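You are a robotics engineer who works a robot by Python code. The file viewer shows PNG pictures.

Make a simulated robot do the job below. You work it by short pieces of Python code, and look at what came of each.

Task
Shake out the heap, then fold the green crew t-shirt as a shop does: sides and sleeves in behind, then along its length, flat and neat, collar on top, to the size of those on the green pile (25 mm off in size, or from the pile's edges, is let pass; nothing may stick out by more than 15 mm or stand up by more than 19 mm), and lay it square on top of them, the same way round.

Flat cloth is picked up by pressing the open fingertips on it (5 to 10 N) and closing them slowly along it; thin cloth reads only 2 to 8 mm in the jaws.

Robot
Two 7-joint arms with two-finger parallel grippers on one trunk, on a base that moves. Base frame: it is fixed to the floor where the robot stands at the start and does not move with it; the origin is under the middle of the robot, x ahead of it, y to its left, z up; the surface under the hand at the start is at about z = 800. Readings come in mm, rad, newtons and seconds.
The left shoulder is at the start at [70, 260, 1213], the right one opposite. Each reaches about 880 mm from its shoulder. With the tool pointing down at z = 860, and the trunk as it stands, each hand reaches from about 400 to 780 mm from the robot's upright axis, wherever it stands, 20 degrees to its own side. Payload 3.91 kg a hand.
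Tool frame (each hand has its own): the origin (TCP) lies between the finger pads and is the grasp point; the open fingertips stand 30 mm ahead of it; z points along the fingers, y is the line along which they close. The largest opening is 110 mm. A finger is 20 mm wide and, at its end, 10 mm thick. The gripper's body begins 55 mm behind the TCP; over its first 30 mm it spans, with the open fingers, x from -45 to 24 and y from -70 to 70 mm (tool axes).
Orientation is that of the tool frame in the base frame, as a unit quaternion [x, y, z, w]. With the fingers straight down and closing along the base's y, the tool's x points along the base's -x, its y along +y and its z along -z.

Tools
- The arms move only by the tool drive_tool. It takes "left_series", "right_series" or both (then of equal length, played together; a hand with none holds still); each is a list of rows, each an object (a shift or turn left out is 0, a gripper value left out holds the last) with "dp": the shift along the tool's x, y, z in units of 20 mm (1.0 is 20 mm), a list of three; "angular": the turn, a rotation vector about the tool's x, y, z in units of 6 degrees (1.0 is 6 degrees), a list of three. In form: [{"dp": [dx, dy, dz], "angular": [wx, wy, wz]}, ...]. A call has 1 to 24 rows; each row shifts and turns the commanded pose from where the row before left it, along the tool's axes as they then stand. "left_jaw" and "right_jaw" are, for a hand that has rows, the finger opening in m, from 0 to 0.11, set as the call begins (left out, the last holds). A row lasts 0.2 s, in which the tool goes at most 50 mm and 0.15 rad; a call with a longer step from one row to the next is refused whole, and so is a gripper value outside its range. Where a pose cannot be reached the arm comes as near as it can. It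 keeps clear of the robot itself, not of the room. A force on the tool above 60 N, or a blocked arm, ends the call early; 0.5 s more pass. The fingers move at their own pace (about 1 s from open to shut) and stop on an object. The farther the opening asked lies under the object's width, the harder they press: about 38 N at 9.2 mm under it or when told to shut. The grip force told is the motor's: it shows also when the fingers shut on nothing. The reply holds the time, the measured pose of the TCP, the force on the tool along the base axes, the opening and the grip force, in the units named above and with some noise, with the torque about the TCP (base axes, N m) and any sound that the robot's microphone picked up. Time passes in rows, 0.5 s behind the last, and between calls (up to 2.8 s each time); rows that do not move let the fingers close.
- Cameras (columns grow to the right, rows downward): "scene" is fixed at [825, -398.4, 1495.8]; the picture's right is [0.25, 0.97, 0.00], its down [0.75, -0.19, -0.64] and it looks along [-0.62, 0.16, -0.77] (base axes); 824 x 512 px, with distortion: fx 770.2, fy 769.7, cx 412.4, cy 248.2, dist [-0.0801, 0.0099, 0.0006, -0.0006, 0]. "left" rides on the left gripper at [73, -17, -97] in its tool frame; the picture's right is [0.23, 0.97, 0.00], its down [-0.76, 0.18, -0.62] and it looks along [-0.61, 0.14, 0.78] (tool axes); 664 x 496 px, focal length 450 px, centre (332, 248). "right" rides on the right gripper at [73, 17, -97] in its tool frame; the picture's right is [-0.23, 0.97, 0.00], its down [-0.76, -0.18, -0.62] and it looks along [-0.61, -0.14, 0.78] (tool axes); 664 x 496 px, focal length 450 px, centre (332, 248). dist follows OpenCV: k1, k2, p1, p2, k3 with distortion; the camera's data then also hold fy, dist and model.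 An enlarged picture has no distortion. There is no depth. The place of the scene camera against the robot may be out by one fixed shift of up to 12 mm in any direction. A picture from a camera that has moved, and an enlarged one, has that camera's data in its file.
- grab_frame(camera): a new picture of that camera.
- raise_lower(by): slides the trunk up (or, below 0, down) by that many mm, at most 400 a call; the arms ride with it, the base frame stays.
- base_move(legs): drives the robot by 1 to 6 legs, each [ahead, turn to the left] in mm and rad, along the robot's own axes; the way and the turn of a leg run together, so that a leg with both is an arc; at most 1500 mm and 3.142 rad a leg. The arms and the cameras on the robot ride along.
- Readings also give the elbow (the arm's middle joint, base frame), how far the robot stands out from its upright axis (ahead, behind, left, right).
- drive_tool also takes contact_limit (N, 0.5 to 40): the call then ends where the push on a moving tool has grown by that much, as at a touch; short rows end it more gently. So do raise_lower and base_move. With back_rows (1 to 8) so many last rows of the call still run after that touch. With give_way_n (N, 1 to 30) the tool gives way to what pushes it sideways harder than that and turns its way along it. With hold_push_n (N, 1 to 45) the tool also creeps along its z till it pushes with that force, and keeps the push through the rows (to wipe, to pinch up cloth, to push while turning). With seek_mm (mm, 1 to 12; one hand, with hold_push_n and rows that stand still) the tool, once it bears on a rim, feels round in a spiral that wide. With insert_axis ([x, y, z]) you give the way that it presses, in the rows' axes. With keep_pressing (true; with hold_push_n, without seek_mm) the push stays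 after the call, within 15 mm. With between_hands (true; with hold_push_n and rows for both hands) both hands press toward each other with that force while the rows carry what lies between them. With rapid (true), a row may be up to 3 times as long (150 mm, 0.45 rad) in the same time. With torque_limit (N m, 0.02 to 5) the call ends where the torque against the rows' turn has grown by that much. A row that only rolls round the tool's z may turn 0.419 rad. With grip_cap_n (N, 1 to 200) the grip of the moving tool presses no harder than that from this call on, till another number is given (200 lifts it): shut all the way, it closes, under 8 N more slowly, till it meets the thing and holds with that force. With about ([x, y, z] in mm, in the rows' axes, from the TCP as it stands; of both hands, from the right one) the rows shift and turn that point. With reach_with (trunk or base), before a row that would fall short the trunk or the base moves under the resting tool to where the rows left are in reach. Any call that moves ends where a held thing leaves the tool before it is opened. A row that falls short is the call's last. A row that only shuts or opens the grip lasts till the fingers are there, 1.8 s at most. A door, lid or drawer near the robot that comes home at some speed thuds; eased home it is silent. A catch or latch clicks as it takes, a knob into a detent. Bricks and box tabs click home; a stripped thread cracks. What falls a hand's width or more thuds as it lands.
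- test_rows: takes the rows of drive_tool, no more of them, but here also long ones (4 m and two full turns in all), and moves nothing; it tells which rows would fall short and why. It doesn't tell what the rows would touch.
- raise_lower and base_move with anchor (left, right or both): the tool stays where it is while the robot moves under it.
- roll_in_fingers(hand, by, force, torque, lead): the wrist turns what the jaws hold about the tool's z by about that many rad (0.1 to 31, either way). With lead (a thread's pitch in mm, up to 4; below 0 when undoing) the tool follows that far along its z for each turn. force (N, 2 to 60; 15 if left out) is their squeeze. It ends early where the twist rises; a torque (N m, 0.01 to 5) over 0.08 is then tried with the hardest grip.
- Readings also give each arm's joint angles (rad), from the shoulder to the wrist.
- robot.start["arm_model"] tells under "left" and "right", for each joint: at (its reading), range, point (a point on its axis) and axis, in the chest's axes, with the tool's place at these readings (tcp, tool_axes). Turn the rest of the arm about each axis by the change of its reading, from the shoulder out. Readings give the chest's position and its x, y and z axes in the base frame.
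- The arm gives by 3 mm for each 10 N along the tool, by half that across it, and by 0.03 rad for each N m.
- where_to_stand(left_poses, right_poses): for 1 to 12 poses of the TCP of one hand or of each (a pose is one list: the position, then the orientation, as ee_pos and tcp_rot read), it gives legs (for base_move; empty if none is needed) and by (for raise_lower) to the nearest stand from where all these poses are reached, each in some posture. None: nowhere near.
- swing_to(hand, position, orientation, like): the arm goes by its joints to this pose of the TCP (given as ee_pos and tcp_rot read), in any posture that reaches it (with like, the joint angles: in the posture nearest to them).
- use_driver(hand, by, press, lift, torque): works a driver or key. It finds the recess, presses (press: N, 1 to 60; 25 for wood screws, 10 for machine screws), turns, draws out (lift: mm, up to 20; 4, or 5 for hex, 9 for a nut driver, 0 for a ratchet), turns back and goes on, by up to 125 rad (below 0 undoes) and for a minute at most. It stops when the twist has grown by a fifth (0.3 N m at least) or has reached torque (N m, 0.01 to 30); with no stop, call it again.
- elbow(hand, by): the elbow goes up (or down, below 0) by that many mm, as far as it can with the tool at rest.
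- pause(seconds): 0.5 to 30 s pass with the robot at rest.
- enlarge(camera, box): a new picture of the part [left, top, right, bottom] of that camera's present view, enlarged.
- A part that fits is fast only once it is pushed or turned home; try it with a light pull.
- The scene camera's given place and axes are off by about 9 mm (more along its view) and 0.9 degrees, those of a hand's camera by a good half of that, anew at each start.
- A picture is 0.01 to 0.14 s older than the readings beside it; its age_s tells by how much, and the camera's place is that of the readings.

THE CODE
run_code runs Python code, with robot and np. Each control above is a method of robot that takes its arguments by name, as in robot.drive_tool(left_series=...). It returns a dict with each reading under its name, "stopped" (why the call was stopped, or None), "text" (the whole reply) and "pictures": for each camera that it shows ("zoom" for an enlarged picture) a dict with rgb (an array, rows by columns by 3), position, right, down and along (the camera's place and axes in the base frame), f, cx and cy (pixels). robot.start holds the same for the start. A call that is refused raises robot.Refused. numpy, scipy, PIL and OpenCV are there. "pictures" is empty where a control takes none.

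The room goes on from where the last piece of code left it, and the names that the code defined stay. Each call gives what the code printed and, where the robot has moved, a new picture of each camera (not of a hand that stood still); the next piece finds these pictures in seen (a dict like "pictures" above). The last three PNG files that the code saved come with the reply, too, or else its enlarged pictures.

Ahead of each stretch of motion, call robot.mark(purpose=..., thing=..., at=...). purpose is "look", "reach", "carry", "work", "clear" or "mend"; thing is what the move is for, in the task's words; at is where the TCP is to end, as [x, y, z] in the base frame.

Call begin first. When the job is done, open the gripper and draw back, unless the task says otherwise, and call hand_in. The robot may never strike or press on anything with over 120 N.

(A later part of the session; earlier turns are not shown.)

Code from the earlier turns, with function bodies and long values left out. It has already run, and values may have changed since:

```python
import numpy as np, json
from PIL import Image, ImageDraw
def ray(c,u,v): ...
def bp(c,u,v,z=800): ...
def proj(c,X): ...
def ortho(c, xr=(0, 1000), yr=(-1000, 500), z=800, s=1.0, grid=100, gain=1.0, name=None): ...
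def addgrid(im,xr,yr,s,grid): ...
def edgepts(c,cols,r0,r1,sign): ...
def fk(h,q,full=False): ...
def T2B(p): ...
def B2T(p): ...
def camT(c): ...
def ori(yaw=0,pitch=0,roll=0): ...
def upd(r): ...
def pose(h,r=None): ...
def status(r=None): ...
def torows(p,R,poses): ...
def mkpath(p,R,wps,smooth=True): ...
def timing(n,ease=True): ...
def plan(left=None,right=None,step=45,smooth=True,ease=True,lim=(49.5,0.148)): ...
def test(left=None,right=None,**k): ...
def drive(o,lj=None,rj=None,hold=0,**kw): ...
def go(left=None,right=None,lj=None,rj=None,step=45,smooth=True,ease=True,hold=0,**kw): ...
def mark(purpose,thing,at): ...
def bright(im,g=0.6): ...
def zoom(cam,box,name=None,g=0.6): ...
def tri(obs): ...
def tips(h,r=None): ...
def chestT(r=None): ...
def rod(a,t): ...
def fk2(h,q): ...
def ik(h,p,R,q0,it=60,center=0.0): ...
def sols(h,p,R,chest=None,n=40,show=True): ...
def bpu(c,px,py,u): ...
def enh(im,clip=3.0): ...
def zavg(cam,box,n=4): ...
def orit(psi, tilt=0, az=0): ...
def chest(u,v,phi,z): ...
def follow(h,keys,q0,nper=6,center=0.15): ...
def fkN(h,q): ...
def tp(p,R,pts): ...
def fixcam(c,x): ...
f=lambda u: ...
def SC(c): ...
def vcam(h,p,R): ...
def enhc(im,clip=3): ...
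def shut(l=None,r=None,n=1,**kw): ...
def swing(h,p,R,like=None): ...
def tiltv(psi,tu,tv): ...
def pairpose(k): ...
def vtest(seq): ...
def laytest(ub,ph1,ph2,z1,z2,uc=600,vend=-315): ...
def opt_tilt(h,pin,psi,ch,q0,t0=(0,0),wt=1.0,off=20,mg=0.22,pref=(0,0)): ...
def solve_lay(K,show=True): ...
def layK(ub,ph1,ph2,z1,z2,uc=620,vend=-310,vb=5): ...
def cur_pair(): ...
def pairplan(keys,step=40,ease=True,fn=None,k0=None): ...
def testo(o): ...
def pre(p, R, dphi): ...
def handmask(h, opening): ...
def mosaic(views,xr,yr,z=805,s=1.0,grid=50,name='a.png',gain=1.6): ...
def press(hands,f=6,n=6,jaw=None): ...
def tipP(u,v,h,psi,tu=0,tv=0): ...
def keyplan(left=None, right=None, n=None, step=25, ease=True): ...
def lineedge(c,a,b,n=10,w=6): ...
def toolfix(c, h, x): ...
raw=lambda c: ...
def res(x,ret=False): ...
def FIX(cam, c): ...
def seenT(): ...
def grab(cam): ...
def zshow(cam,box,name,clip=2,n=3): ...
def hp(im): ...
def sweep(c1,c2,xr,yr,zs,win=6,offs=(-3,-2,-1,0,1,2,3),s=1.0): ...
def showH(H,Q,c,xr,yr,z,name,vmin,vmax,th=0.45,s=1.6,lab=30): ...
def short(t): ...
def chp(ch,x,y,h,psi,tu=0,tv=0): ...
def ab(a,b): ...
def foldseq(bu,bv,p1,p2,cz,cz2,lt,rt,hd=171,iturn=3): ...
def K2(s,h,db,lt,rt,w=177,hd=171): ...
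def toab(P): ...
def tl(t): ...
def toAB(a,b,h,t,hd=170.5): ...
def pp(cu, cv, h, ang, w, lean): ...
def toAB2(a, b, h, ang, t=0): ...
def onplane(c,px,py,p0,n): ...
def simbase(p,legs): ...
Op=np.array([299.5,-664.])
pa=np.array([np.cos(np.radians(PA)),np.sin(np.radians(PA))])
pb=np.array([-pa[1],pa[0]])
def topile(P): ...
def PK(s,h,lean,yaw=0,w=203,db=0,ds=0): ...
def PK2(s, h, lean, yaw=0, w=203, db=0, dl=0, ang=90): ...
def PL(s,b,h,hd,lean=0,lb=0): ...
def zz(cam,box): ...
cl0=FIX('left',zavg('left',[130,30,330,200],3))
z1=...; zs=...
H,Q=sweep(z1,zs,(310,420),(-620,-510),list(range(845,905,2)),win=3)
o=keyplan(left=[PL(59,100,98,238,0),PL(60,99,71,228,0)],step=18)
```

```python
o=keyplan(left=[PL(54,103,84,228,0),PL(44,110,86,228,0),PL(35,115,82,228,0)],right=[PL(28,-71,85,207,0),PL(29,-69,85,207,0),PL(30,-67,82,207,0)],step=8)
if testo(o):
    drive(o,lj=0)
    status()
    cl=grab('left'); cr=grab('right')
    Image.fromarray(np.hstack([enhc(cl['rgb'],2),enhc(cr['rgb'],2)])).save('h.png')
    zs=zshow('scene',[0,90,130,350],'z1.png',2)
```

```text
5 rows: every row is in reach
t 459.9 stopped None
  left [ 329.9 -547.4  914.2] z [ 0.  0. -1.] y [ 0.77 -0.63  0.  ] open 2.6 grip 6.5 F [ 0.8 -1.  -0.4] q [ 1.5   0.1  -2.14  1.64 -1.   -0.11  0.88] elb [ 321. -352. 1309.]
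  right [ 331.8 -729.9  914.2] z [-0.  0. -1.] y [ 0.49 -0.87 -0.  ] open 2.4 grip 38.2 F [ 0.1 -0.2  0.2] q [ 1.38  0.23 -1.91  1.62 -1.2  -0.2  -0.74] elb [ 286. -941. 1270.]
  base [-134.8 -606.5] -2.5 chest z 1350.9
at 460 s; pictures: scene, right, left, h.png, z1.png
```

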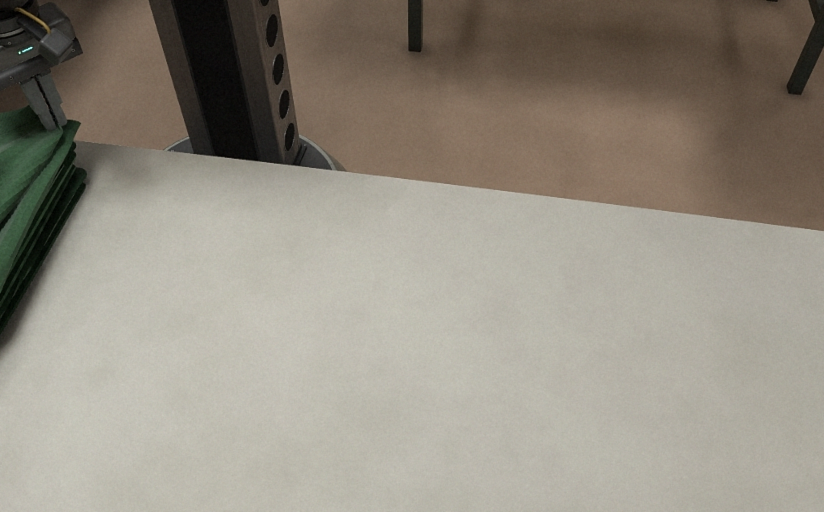

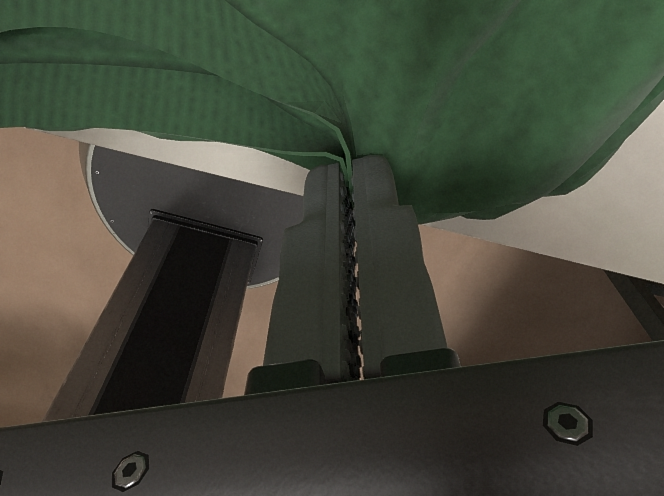

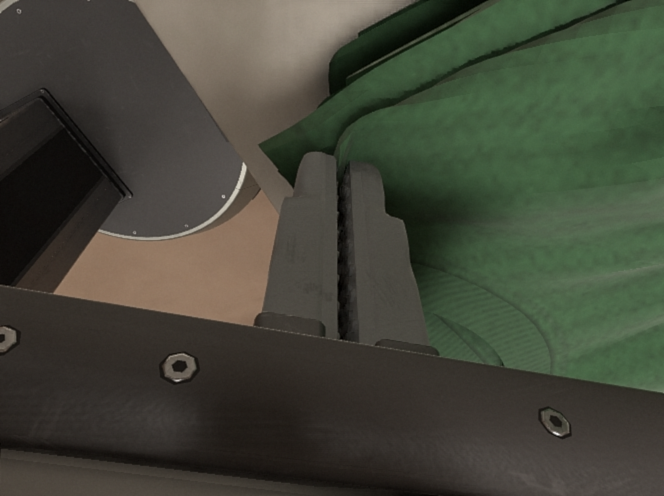

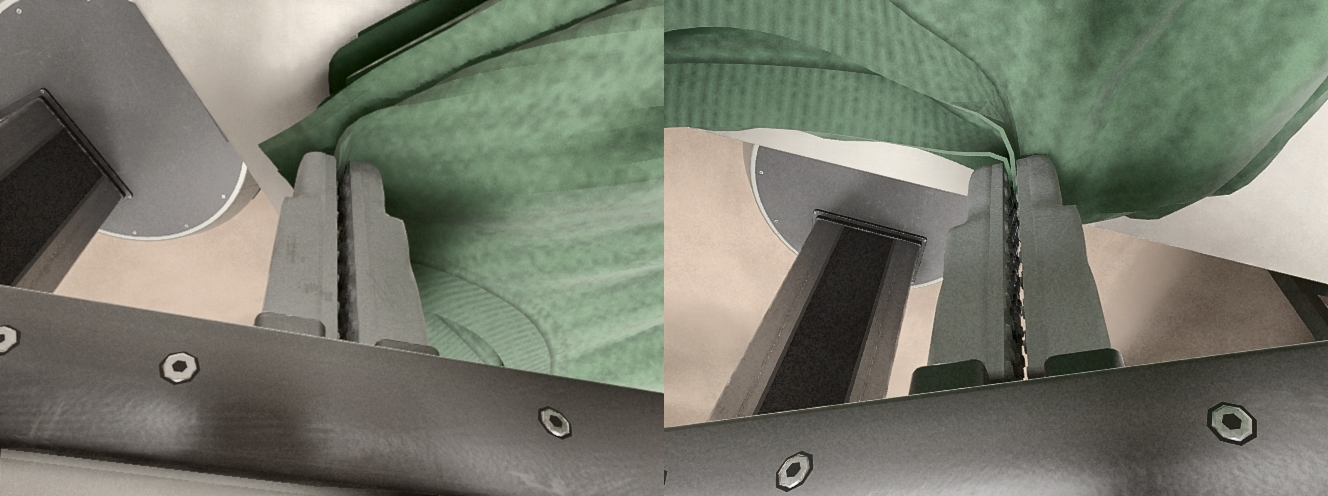

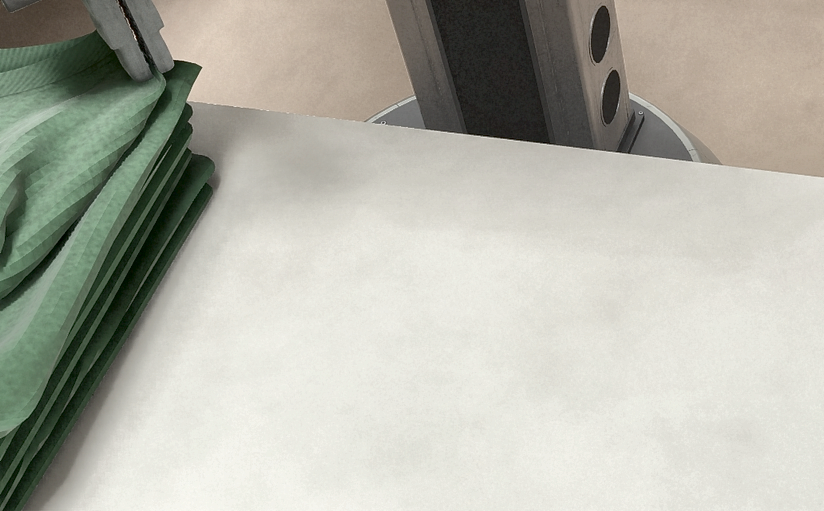

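```python
o=keyplan(left=[PL(35,115,73,228,0)],right=[PL(29,-68,72,207,0)],step=8); drive(o)
mark('clear','folded green t-shirt',(*(Op+150*pa),1075))
shut(l=24,r=24)
o=keyplan(left=[PL(31,118,100,228,0),PL(70,135,180,250,4),PL(150,150,255,270,8)],right=[PL(26,-71,100,207,0),PL(70,-80,180,196,0),PL(230,-110,255,180,0)],step=26)
if testo(o):
    drive(o,lj=100,rj=100)
    status()
    clB=FIX('left',zavg('left',[0,0,664,496],4)); crB=FIX('right',zavg('right',[0,0,664,496],4))
    Image.fromarray(np.hstack([enhc(clB['rgb'],2),enhc(crB['rgb'],2)])).save('h.png')
    mosaic([(crB,'right',100),(clB,'left',100)],(250,720),(-850,-450),z=885,s=2,name='m.png');
```

```text
13 rows: every row is in reach
t 470.1 stopped None
  left [ 439.5 -506.8 1086.6] z [ 0.14  0.   -0.99] y [0.99 0.04 0.14] open 100.2 grip 0.0 F [-0.1 -0.6 -0.5] q [ 1.79  0.24 -1.96  1.6  -1.21  0.07  1.44] elb [ 313. -301. 1420.]
  right [ 534.4 -763.1 1087. ] z [-0. -0. -1.] y [ 0.05 -1.    0.  ] open 100.0 grip 0.0 F [-0.5 -0.1  0.3] q [ 1.72 -0.07 -2.22  0.68 -1.24  0.6  -0.85] elb [ 299. -834. 1387.]
  base [-134.8 -606.5] -2.5 chest z 1349.7
at 470 s; pictures: scene, right, left, h.png, m.png
```

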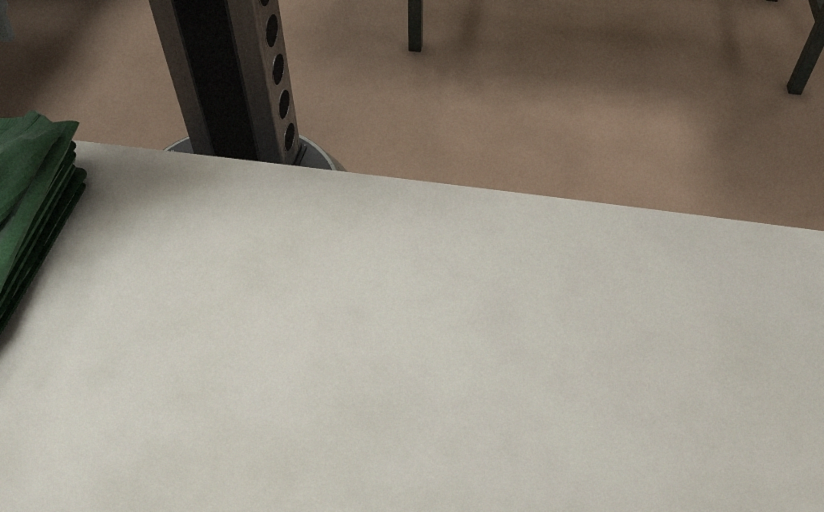

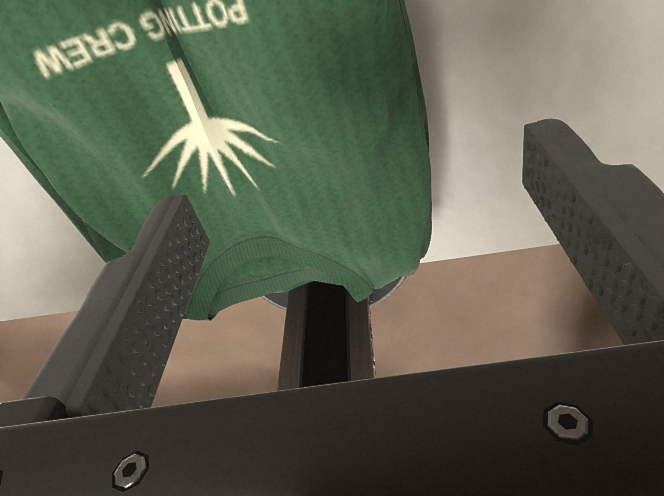

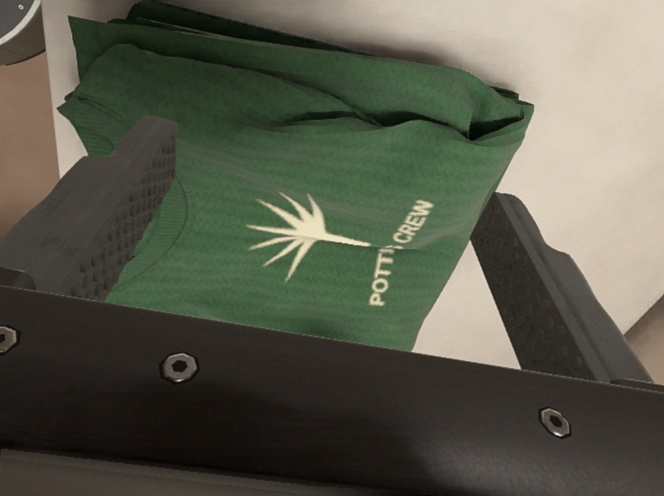

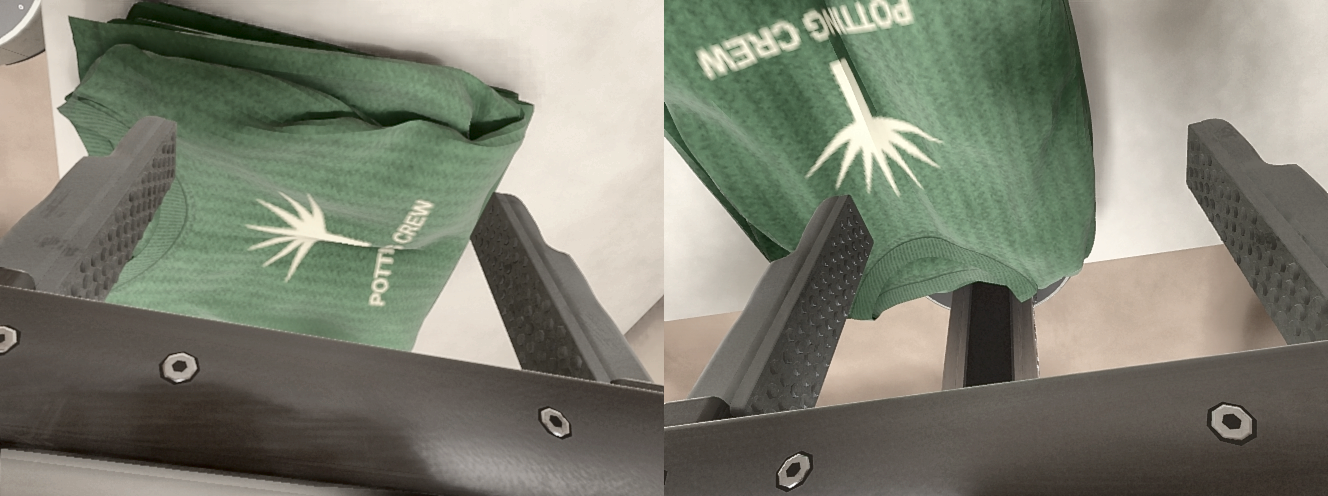

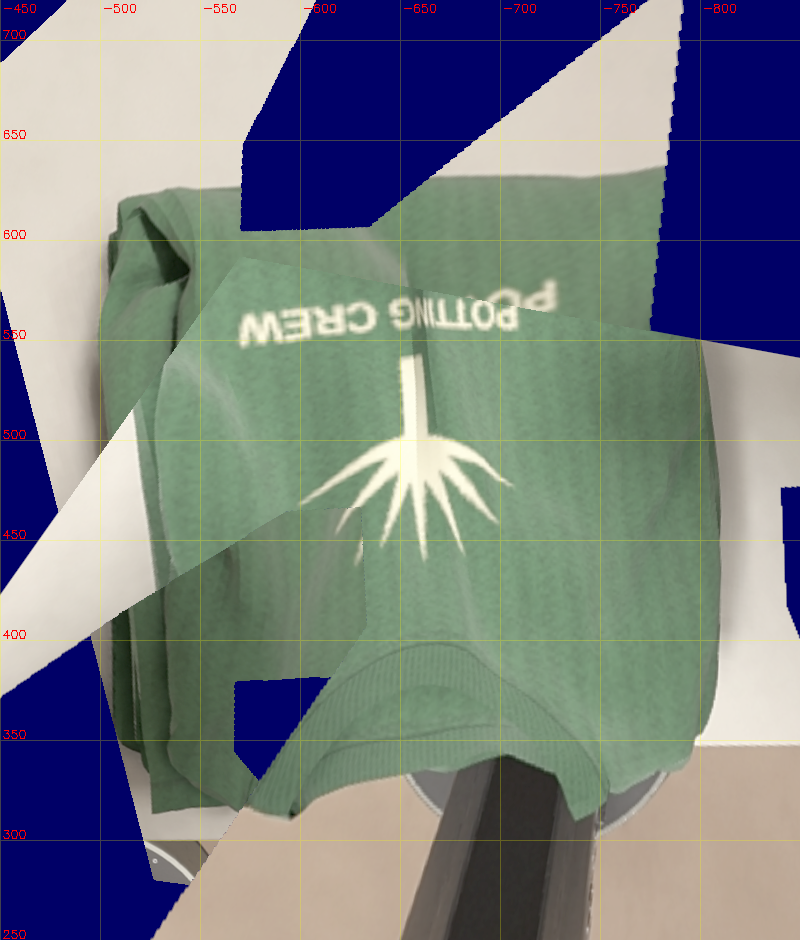

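```python
zl1=zz('left',[40,0,560,360]); zr1=zz('right',[0,0,450,340])
zs_=list(range(841,945,2))
H2,Q2=sweep(zl1,zr1,(300,660),(-830,-490),zs_,win=6)
showH(H2-56,Q2,zl1,(300,660),(-830,-490),890,'H.png',801,871,s=1.9,lab=22,th=0.4)
Image.fromarray(enhc(zl1['rgb'],2)).save('z1.png')
print('cams',topile(clB['position']),clB['position'][2],topile(crB['position']),crB['position'][2])
for z in (865,880,895):
    print(z,'right edge',[tuple(topile(bp(crB,*p,z))) for p in [(404,0),(420,70),(429,130),(431,200),(425,255),(415,272)]])
for z in (865,880,895):
    print(z,'left edge',[tuple(topile(bp(clB,*p,z))) for p in [(70,17),(170,28),(300,45),(400,62),(450,67),(490,85),(533,104)]])
```

```text
offset -1 score 0.41 parallax 1.36
cams [114. 224.] 1181.5080193030126 [ 303. -119.] 1178.2977350191625
865 right edge [(np.float64(241.0), np.float64(-149.0)), (np.float64(196.0), np.float64(-154.0)), (np.float64(152.0), np.float64(-156.0)), (np.float64(90.0), np.float64(-152.0)), (np.float64(33.0), np.float64(-142.0)), (np.float64(14.0), np.float64(-131.0))]
880 right edge [(np.float64(244.0), np.float64(-147.0)), (np.float64(201.0), np.float64(-152.0)), (np.float64(159.0), np.float64(-154.0)), (np.float64(101.0), np.float64(-151.0)), (np.float64(46.0), np.float64(-141.0)), (np.float64(28.0), np.float64(-130.0))]
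895 right edge [(np.float64(247.0), np.float64(-146.0)), (np.float64(207.0), np.float64(-151.0)), (np.float64(166.0), np.float64(-152.0)), (np.float64(111.0), np.float64(-149.0)), (np.float64(59.0), np.float64(-140.0)), (np.float64(42.0), np.float64(-130.0))]
865 left edge [(np.float64(14.0), np.float64(131.0)), (np.float64(72.0), np.float64(137.0)), (np.float64(154.0), np.float64(143.0)), (np.float64(225.0), np.float64(146.0)), (np.float64(262.0), np.float64(150.0)), (np.float64(298.0), np.float64(143.0)), (np.float64(339.0), np.float64(136.0))]
880 left edge [(np.float64(19.0), np.float64(135.0)), (np.float64(74.0), np.float64(141.0)), (np.float64(152.0), np.float64(147.0)), (np.float64(219.0), np.float64(149.0)), (np.float64(255.0), np.float64(153.0)), (np.float64(289.0), np.float64(147.0)), (np.float64(329.0), np.float64(140.0))]
895 left edge [(np.float64(24.0), np.float64(140.0)), (np.float64(76.0), np.float64(145.0)), (np.float64(150.0), np.float64(151.0)), (np.float64(214.0), np.float64(153.0)), (np.float64(248.0), np.float64(157.0)), (np.float64(280.0), np.float64(151.0)), (np.float64(318.0), np.float64(145.0))]
at 470 s; pictures: H.png, z1.png
```

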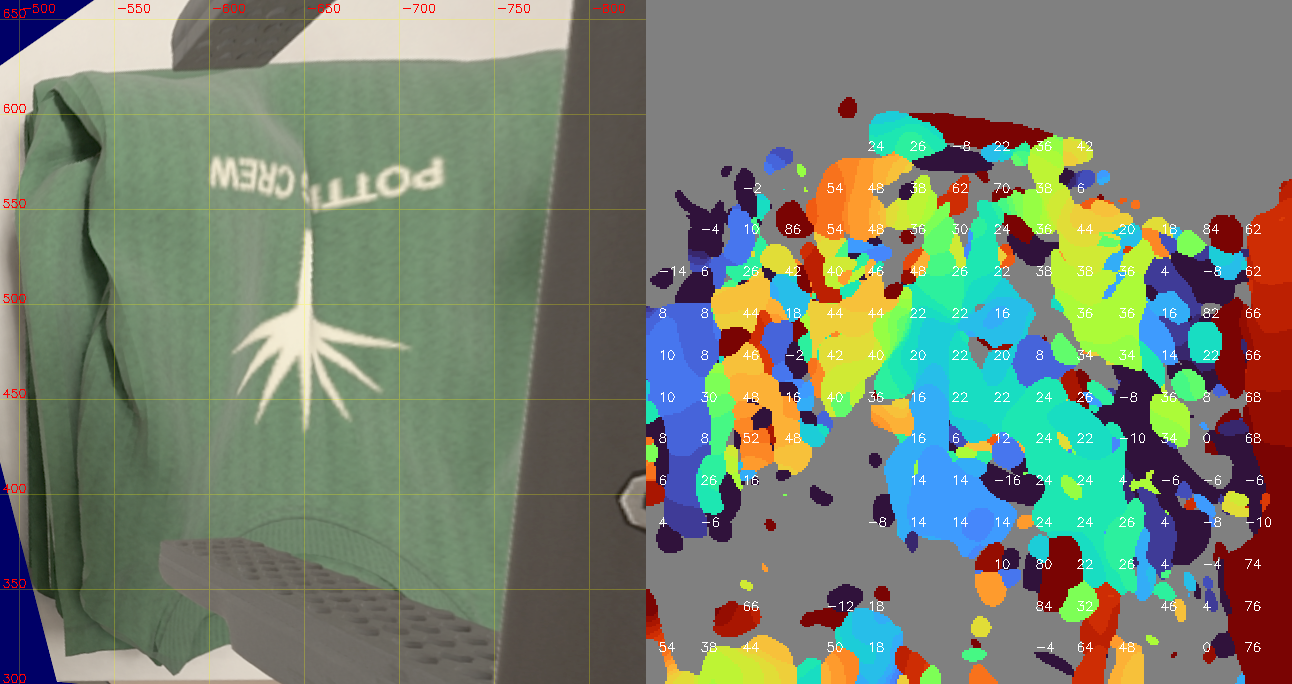

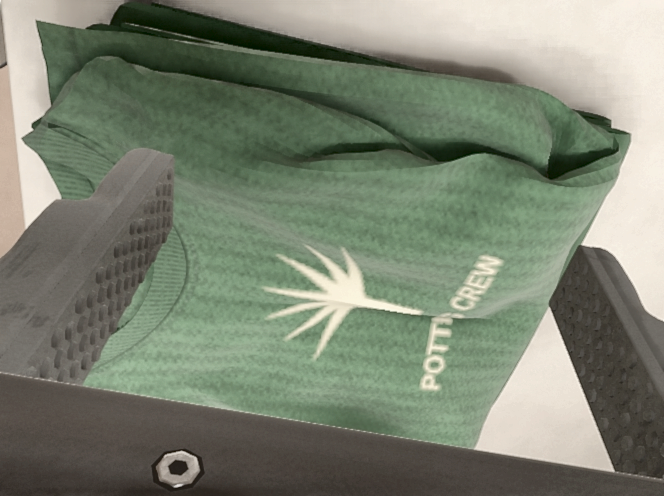

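```python
for d in (0,80,120):
    ch=chest(-134.8+d,-606.5-0.044*d,-2.5,1350)
    seq=[(tipP(*PL(300,112,130,270,5)),tipP(*PL(300,-112,130,200,5)),ch),(tipP(*PL(312,112,58,270,0)),tipP(*PL(315,-112,58,200,0)),ch),(tipP(*PL(30,112,58,270,0)),tipP(*PL(30,-112,58,200,0)),ch)]
    print(d,short(vtest(seq)))
zf=zshow('left',[400,50,560,200],'z1.png',3)
zg=zshow('left',[250,40,480,200],'z2.png',3)
```

```text
0 l r1, 2, 3 joint 3 at its end (1 is at the  25.0/0.0 | r r1, 2, 3 joint 3 at its end (1 is at the  76.0/0.192
80 r r2 joint 3 at its end (1 is at the  20.0/0.017
120 OK
at 470 s; pictures: scene, z1.png, z2.png
```

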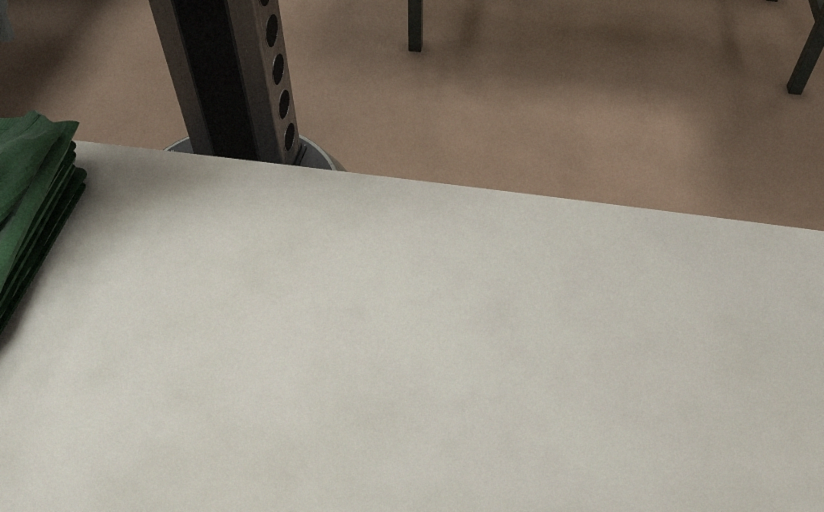

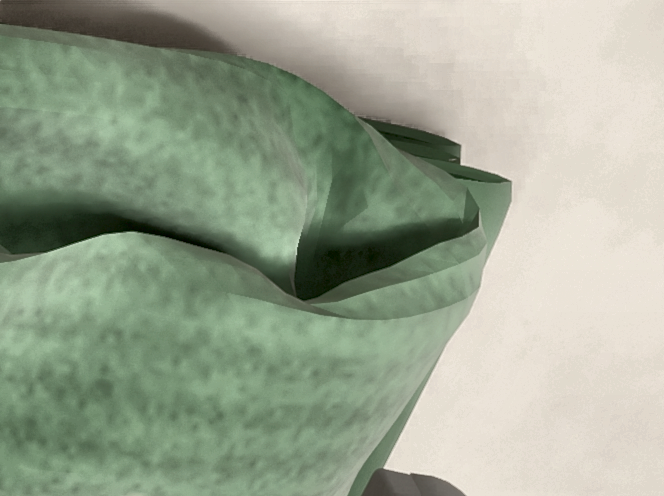

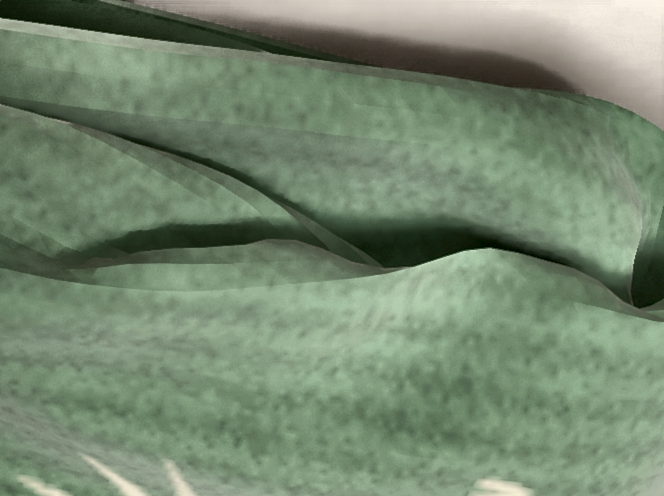

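```python
mark('reach','fold end of the folded green t-shirt (pat flat)',(*(Op+312*pa),895))
upd(robot.base_move(legs=[[125,0]]))
status()
clC=FIX('left',zavg('left',[0,0,664,496],4)); crC=FIX('right',zavg('right',[0,0,664,496],4))
Image.fromarray(np.hstack([enhc(clC['rgb'],2),enhc(crC['rgb'],2)])).save('h.png')
H1,Q1=sweep(clB,clC,(300,670),(-830,-490),zs_,win=5,offs=(-2,-1,0,1,2))
showH(H1-56,Q1,clC,(300,670),(-830,-490),890,'H.png',801,871,s=1.9,lab=22,th=0.5)
H2,Q2=sweep(crB,crC,(300,670),(-830,-490),zs_,win=5,offs=(-2,-1,0,1,2))
showH(H2-56,Q2,crC,(300,670),(-830,-490),890,'H2.png',801,871,s=1.9,lab=22,th=0.5)
```

```text
t 472.1 stopped None
  left [ 563.8 -511.5 1087.1] z [ 0.14  0.   -0.99] y [0.99 0.04 0.14] open 100.2 grip 0.0 F [ 0.3 -1.2  1. ] q [ 1.79  0.24 -1.96  1.6  -1.21  0.07  1.44] elb [ 438. -306. 1420.]
  right [ 658.9 -767.6 1087.5] z [ 0. -0. -1.] y [ 0.05 -1.    0.  ] open 100.0 grip 0.1 F [-0.4 -0.6  0.3] q [ 1.72 -0.07 -2.22  0.68 -1.24  0.6  -0.85] elb [ 424. -837. 1386.]
  base [ -12.  -612.1] -2.1 chest z 1349.7
offset 0 score 0.47 parallax 0.43
offset 0 score 0.48 parallax 0.43
at 472 s; pictures: scene, right, left, h.png, H.png, H2.png
```

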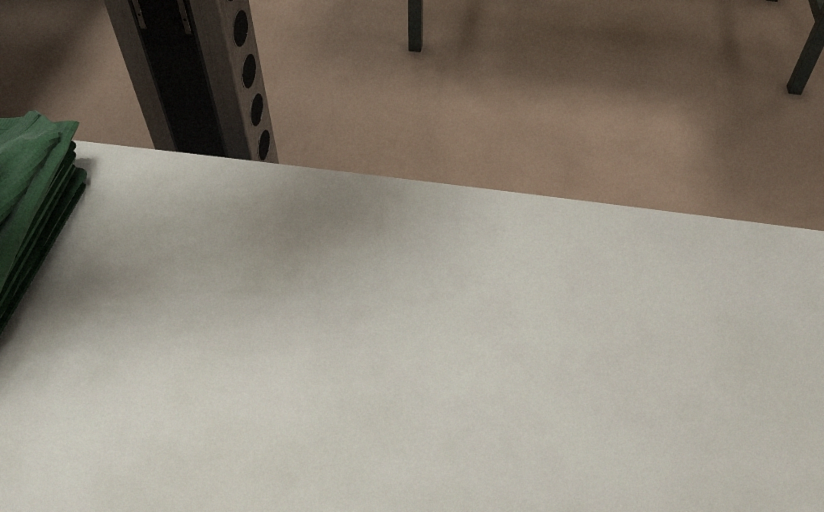

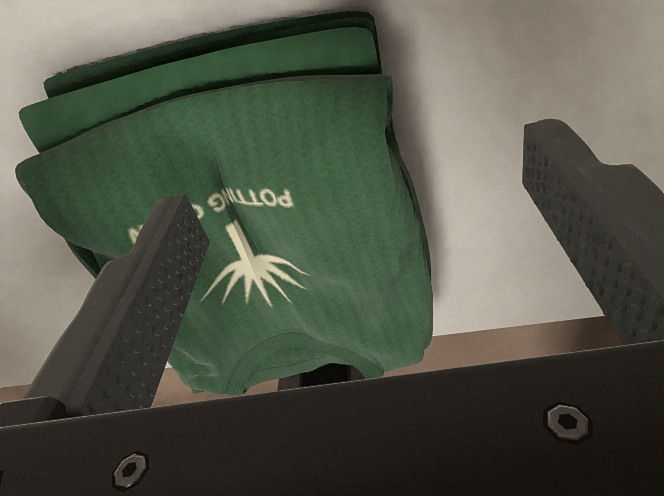

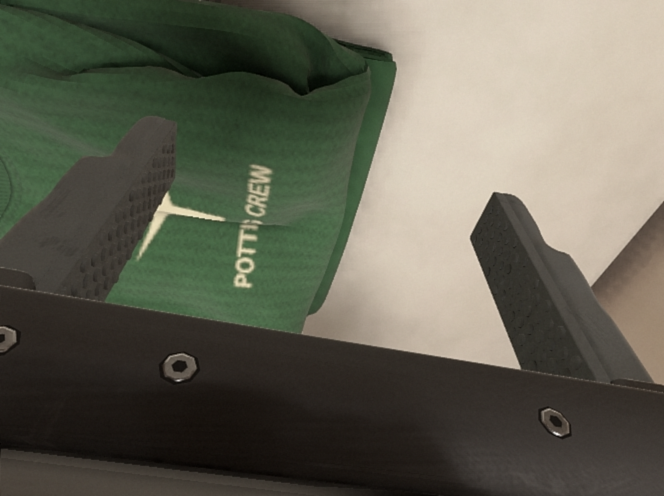

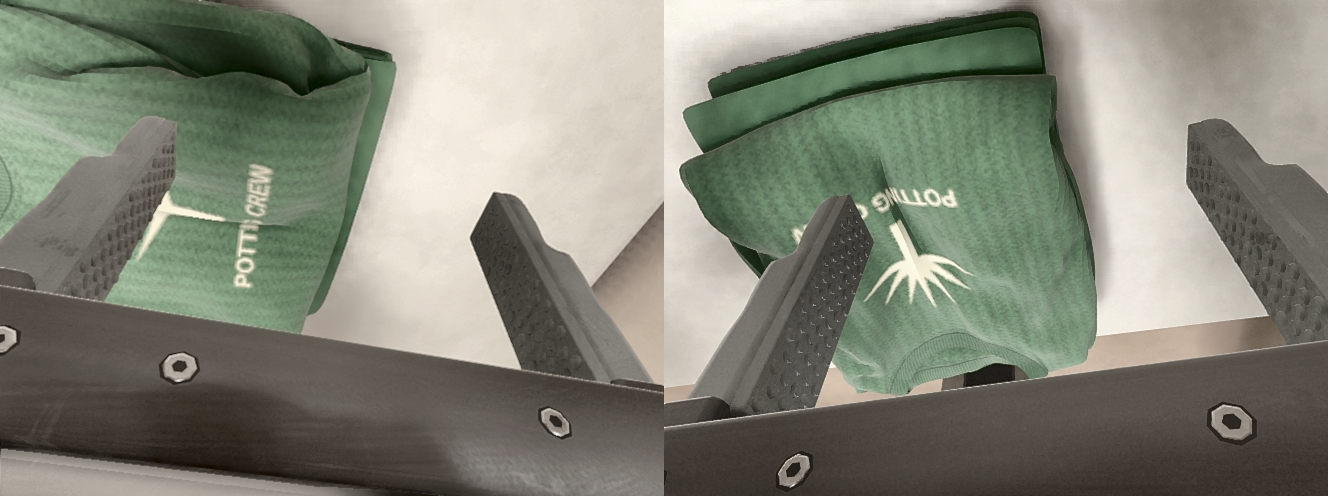

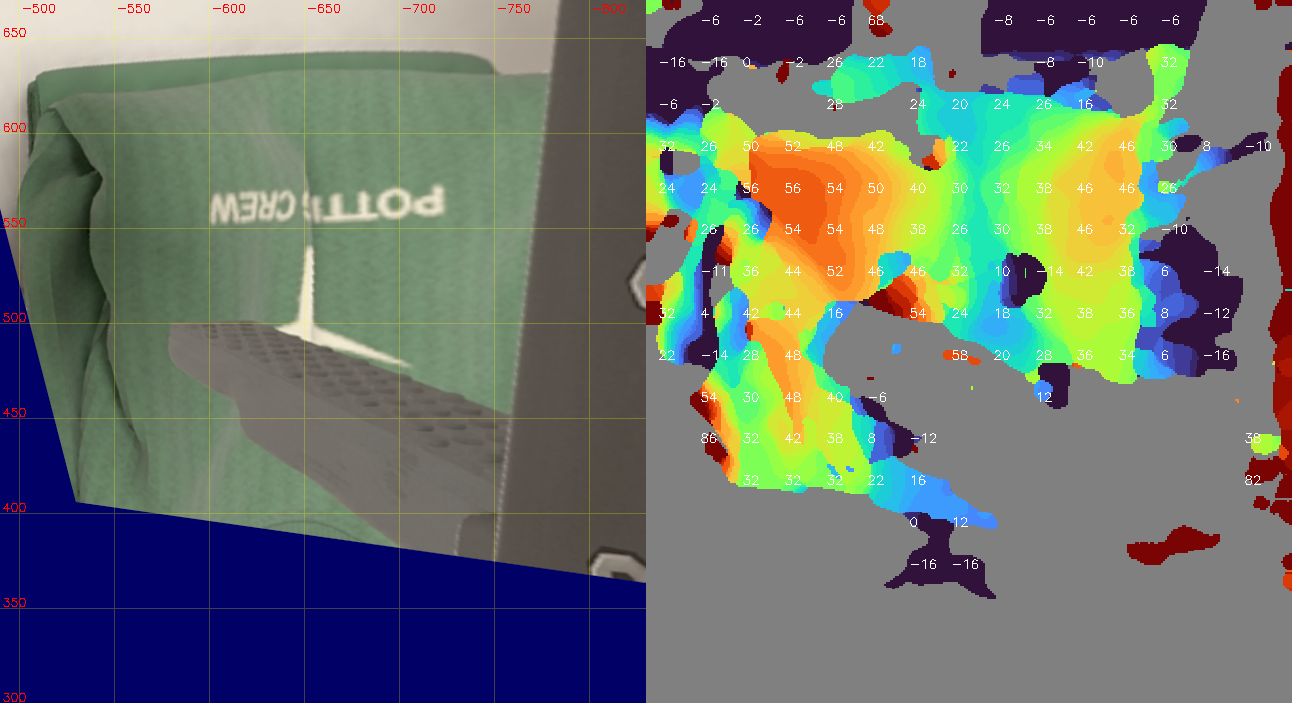

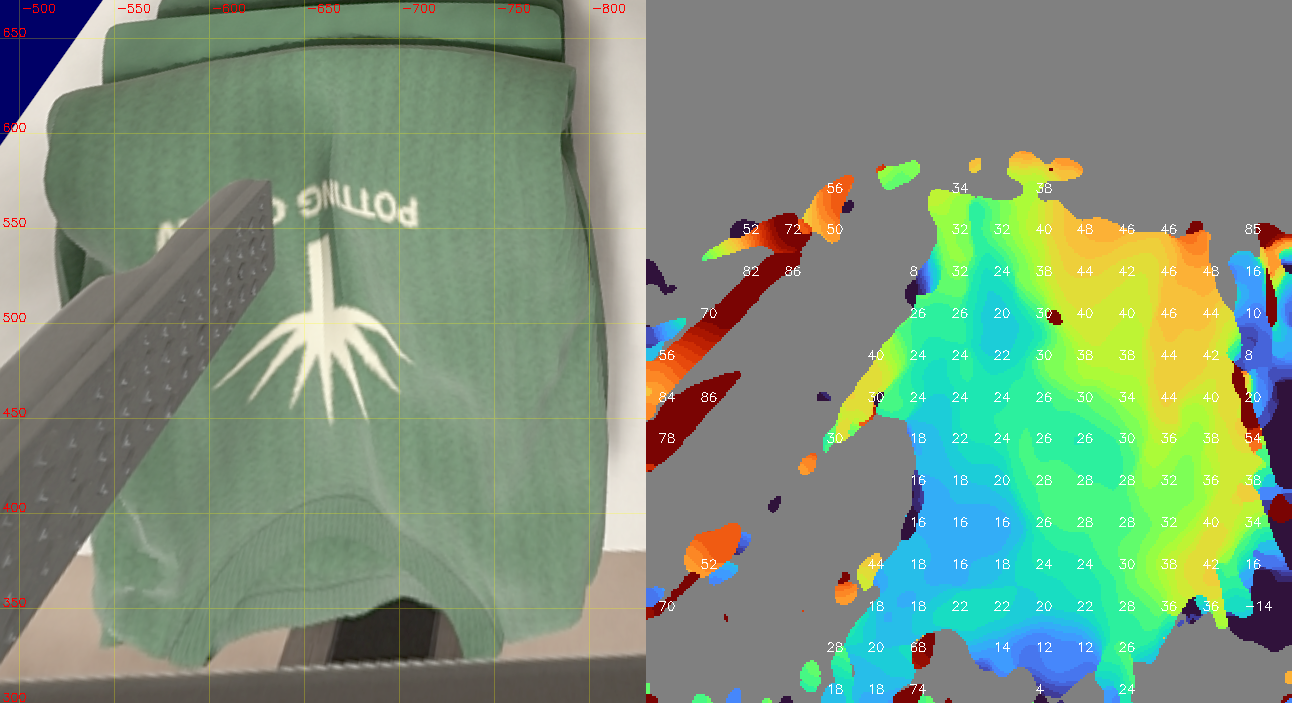

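```python
mark('work','fold end of the folded green t-shirt (pat flat)',(*(Op+290*pa),895))
o=keyplan(left=[PL(283,100,140,270,2),PL(285,98,72,270,0)],right=[PL(305,-100,140,180,0),PL(302,-100,72,180,0)],step=24)
if testo(o):
    drive(o,lj=40,rj=40)
    press(['left','right'],f=12,n=6)
    status()
    a=grab('left'); b=grab('right')
    Image.fromarray(np.hstack([enhc(a['rgb'],2),enhc(b['rgb'],2)])).save('h0.png')
    o=keyplan(left=[PL(283,100,130,270,2),PL(240,140,200,270,5)],right=[PL(305,-100,130,180,0),PL(340,-105,200,180,0)],step=24)
    drive(o,lj=100,rj=100)
    clD=FIX('left',zavg('left',[0,0,664,496],4)); crD=FIX('right',zavg('right',[0,0,664,496],4))
    Image.fromarray(np.hstack([enhc(clD['rgb'],2),enhc(crD['rgb'],2)])).save('h.png')
    H1,Q1=sweep(clD,crD,(300,670),(-830,-490),zs_,win=5)
    showH(H1-56,Q1,crD,(300,670),(-830,-490),890,'H.png',801,871,s=1.9,lab=22,th=0.45)
```

```text
9 rows: every row is in reach
t 476.2 stopped None
  left [ 580.5 -554.3  898. ] z [ 0. -0. -1.] y [1.   0.04 0.  ] open 39.8 grip 0.0 F [-0.  -1.3 11.3] q [ 1.42 -0.02 -2.13  0.97 -1.02  0.17  1.16] elb [ 437. -403. 1277.]
  right [ 604.9 -751.   898.4] z [ 0. -0. -1.] y [ 0.04 -1.    0.  ] open 40.2 grip 0.1 F [0.7 0.4 9.3] q [ 1.4  -0.02 -2.14  0.79 -1.03  0.26 -0.73] elb [ 418. -855. 1270.]
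  base [ -12.1 -612.2] -2.1 chest z 1350.0
offset -1 score 0.47 parallax 1.69
at 479 s; pictures: scene, right, left, h0.png, h.png, H.png
```

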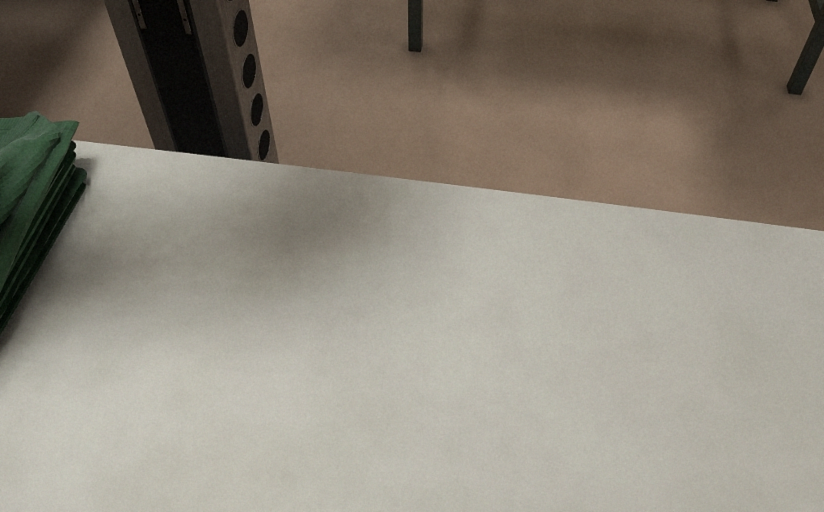

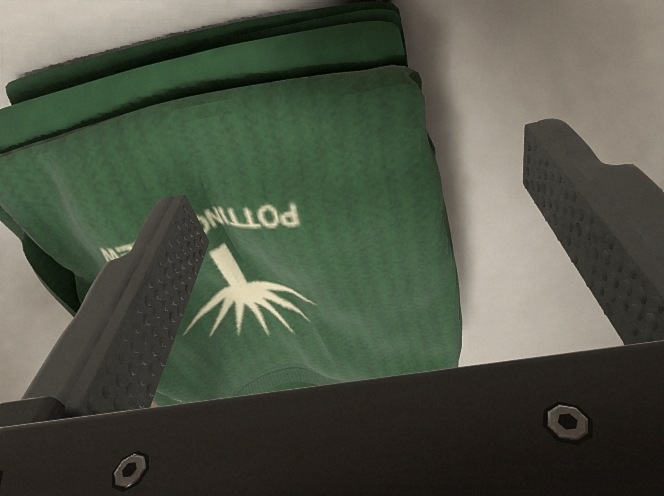

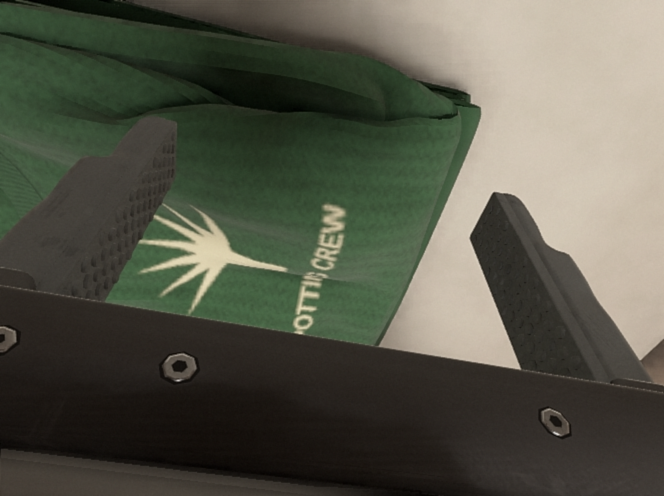

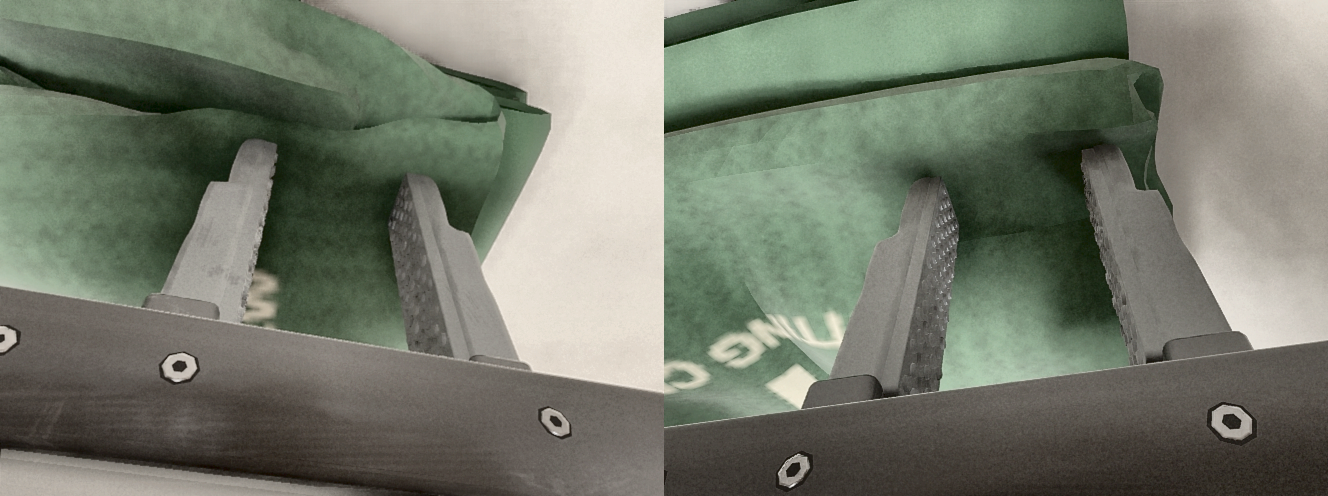

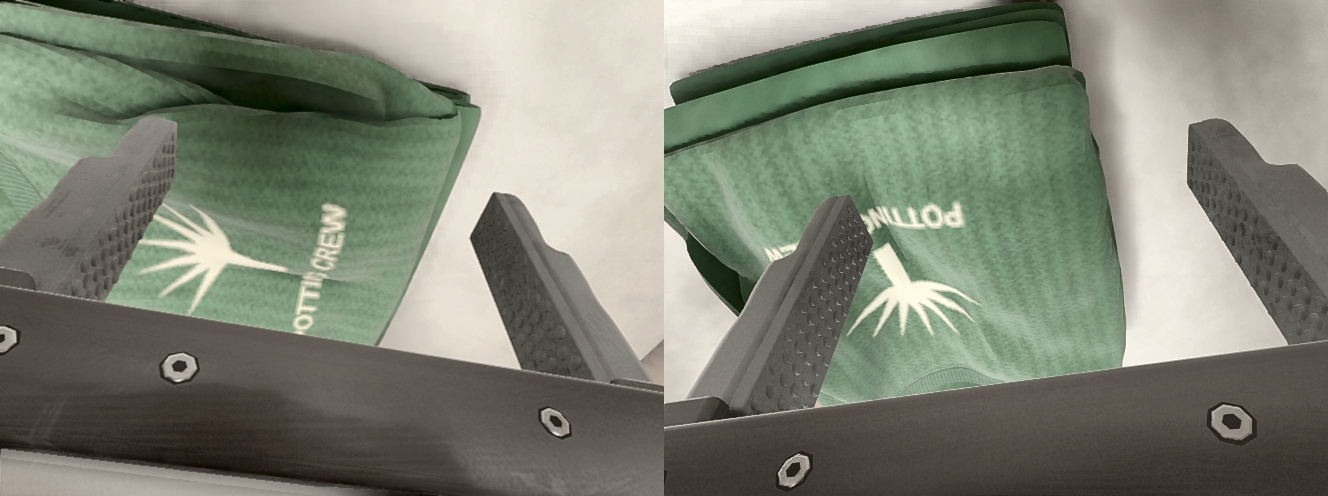

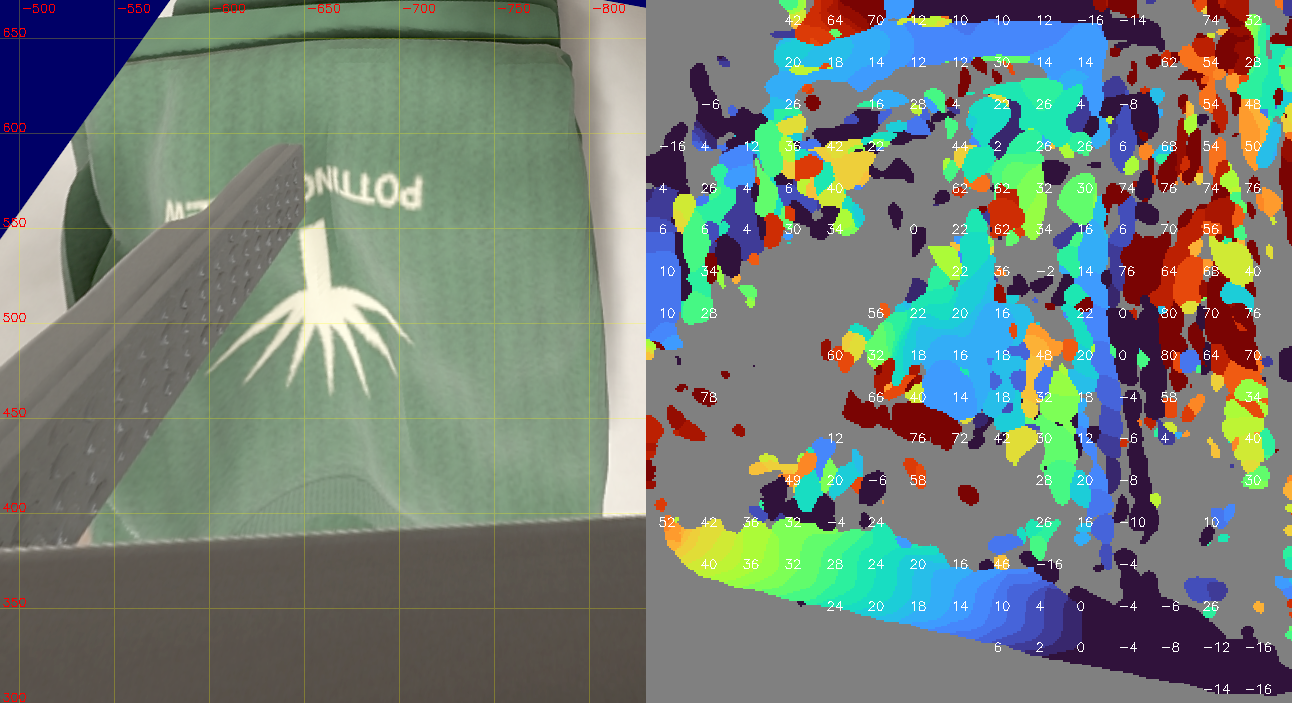

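```python
zA=zshow('left',[270,80,500,350],'z1.png',2); zB=zshow('right',[0,50,440,340],'z2.png',2)
```

```text
at 479 s; pictures: z1.png, z2.png
```

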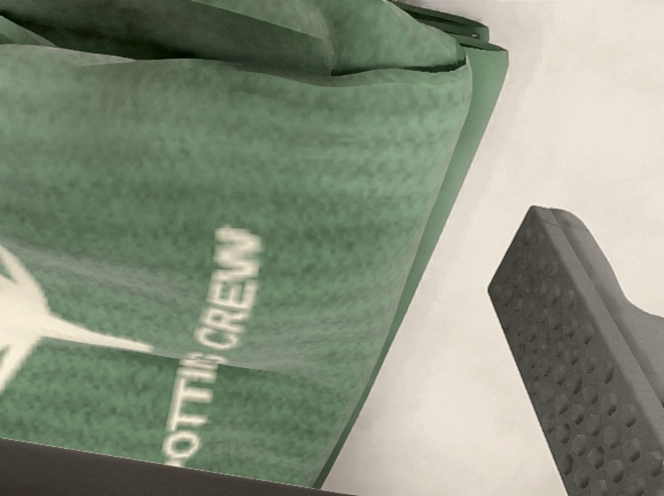

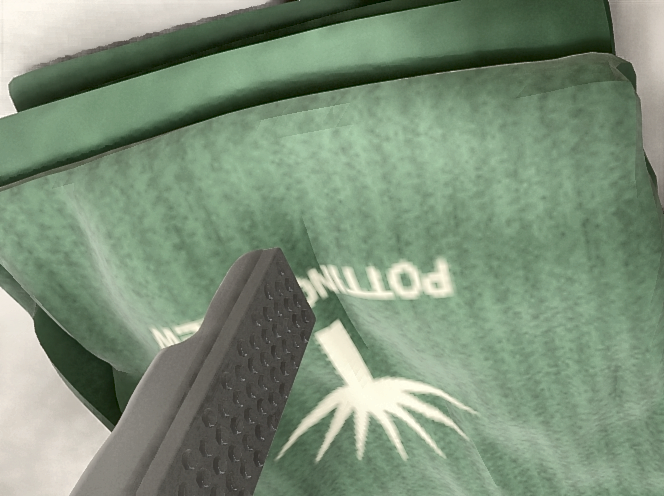

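```python
for nm,p,q in [('O',(181,445),(402,284)),('W',(262,237),(150,333))]:
    P,e=tri([(zA,*p),(zB,*q)]); print('after',nm,topile(P),round(P[2]-857),e)
for nm,p,q in [('O',(244,266),(270,197)),('W',(270,171),(128,231))]:
    P,e=tri([(clC,*p),(crC,*q)]); print('before',nm,topile(P),round(P[2]-857),e)
for z in (865,875,885): print(z,[tuple(topile(bp(clD,*p,z))) for p in [(458,116),(435,205),(380,335)]],[tuple(topile(bp(crD,*p,z))) for p in [(0,153),(170,100),(300,78),(410,67)]])
```

```text
after O [268. -40.] 34 [0.6, 0.6]
after W [272.  70.] 41 [0.6, 0.6]
before O [262. -42.] 36 [0.5, 0.5]
before W [268.  63.] 56 [0.7, 0.7]
865 [(np.float64(332.0), np.float64(128.0)), (np.float64(342.0), np.float64(64.0)), (np.float64(345.0), np.float64(-76.0))] [(np.float64(335.0), np.float64(116.0)), (np.float64(343.0), np.float64(-3.0)), (np.float64(338.0), np.float64(-79.0)), (np.float64(331.0), np.float64(-139.0))]
875 [(np.float64(327.0), np.float64(131.0)), (np.float64(337.0), np.float64(69.0)), (np.float64(340.0), np.float64(-65.0))] [(np.float64(338.0), np.float64(107.0)), (np.float64(345.0), np.float64(-7.0)), (np.float64(341.0), np.float64(-80.0)), (np.float64(334.0), np.float64(-138.0))]
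885 [(np.float64(323.0), np.float64(134.0)), (np.float64(332.0), np.float64(75.0)), (np.float64(335.0), np.float64(-53.0))] [(np.float64(341.0), np.float64(98.0)), (np.float64(348.0), np.float64(-12.0)), (np.float64(344.0), np.float64(-82.0)), (np.float64(338.0), np.float64(-137.0))]
at 479 s; pictures: none, as the robot has not moved
```

```python
mark('work','sides of the folded green t-shirt (square them in)',(*(Op+190*pa),894))
L_=[PL(215,172,130,270,0),PL(212,172,62,270,0)]
R_=[PL(230,-165,140,120,0),PL(165,-174,62,90,0)]
o=keyplan(left=L_,right=R_,step=26)
if testo(o):
    drive(o,lj=80,rj=85)
    a=grab('left'); b=grab('right')
    Image.fromarray(np.hstack([enhc(a['rgb'],2),enhc(b['rgb'],2)])).save('h0.png')
    status()
```

```text
13 rows: every row is in reach
t 482.0 stopped None
  left [ 503.7 -483.4  894.1] z [-0. -0. -1.] y [ 1.    0.04 -0.  ] open 80.2 grip 0.1 F [-0.1 -0.4 -0.2] q [ 1.43  0.26 -2.07  1.5  -1.03 -0.1   1.33] elb [ 437. -295. 1284.]
  right [ 470.9 -830.3  894.7] z [-0. -0. -1.] y [-1.   -0.04  0.  ] open 85.4 grip 0.1 F [-0.5 -0.7  0.1] q [ 1.32  0.45 -1.86  1.6  -1.18 -0.24  1.06] elb [  382. -1025.  1254.]
  base [ -12.1 -612.2] -2.1 chest z 1350.4
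at 482 s; pictures: scene, right, left, h0.png
```

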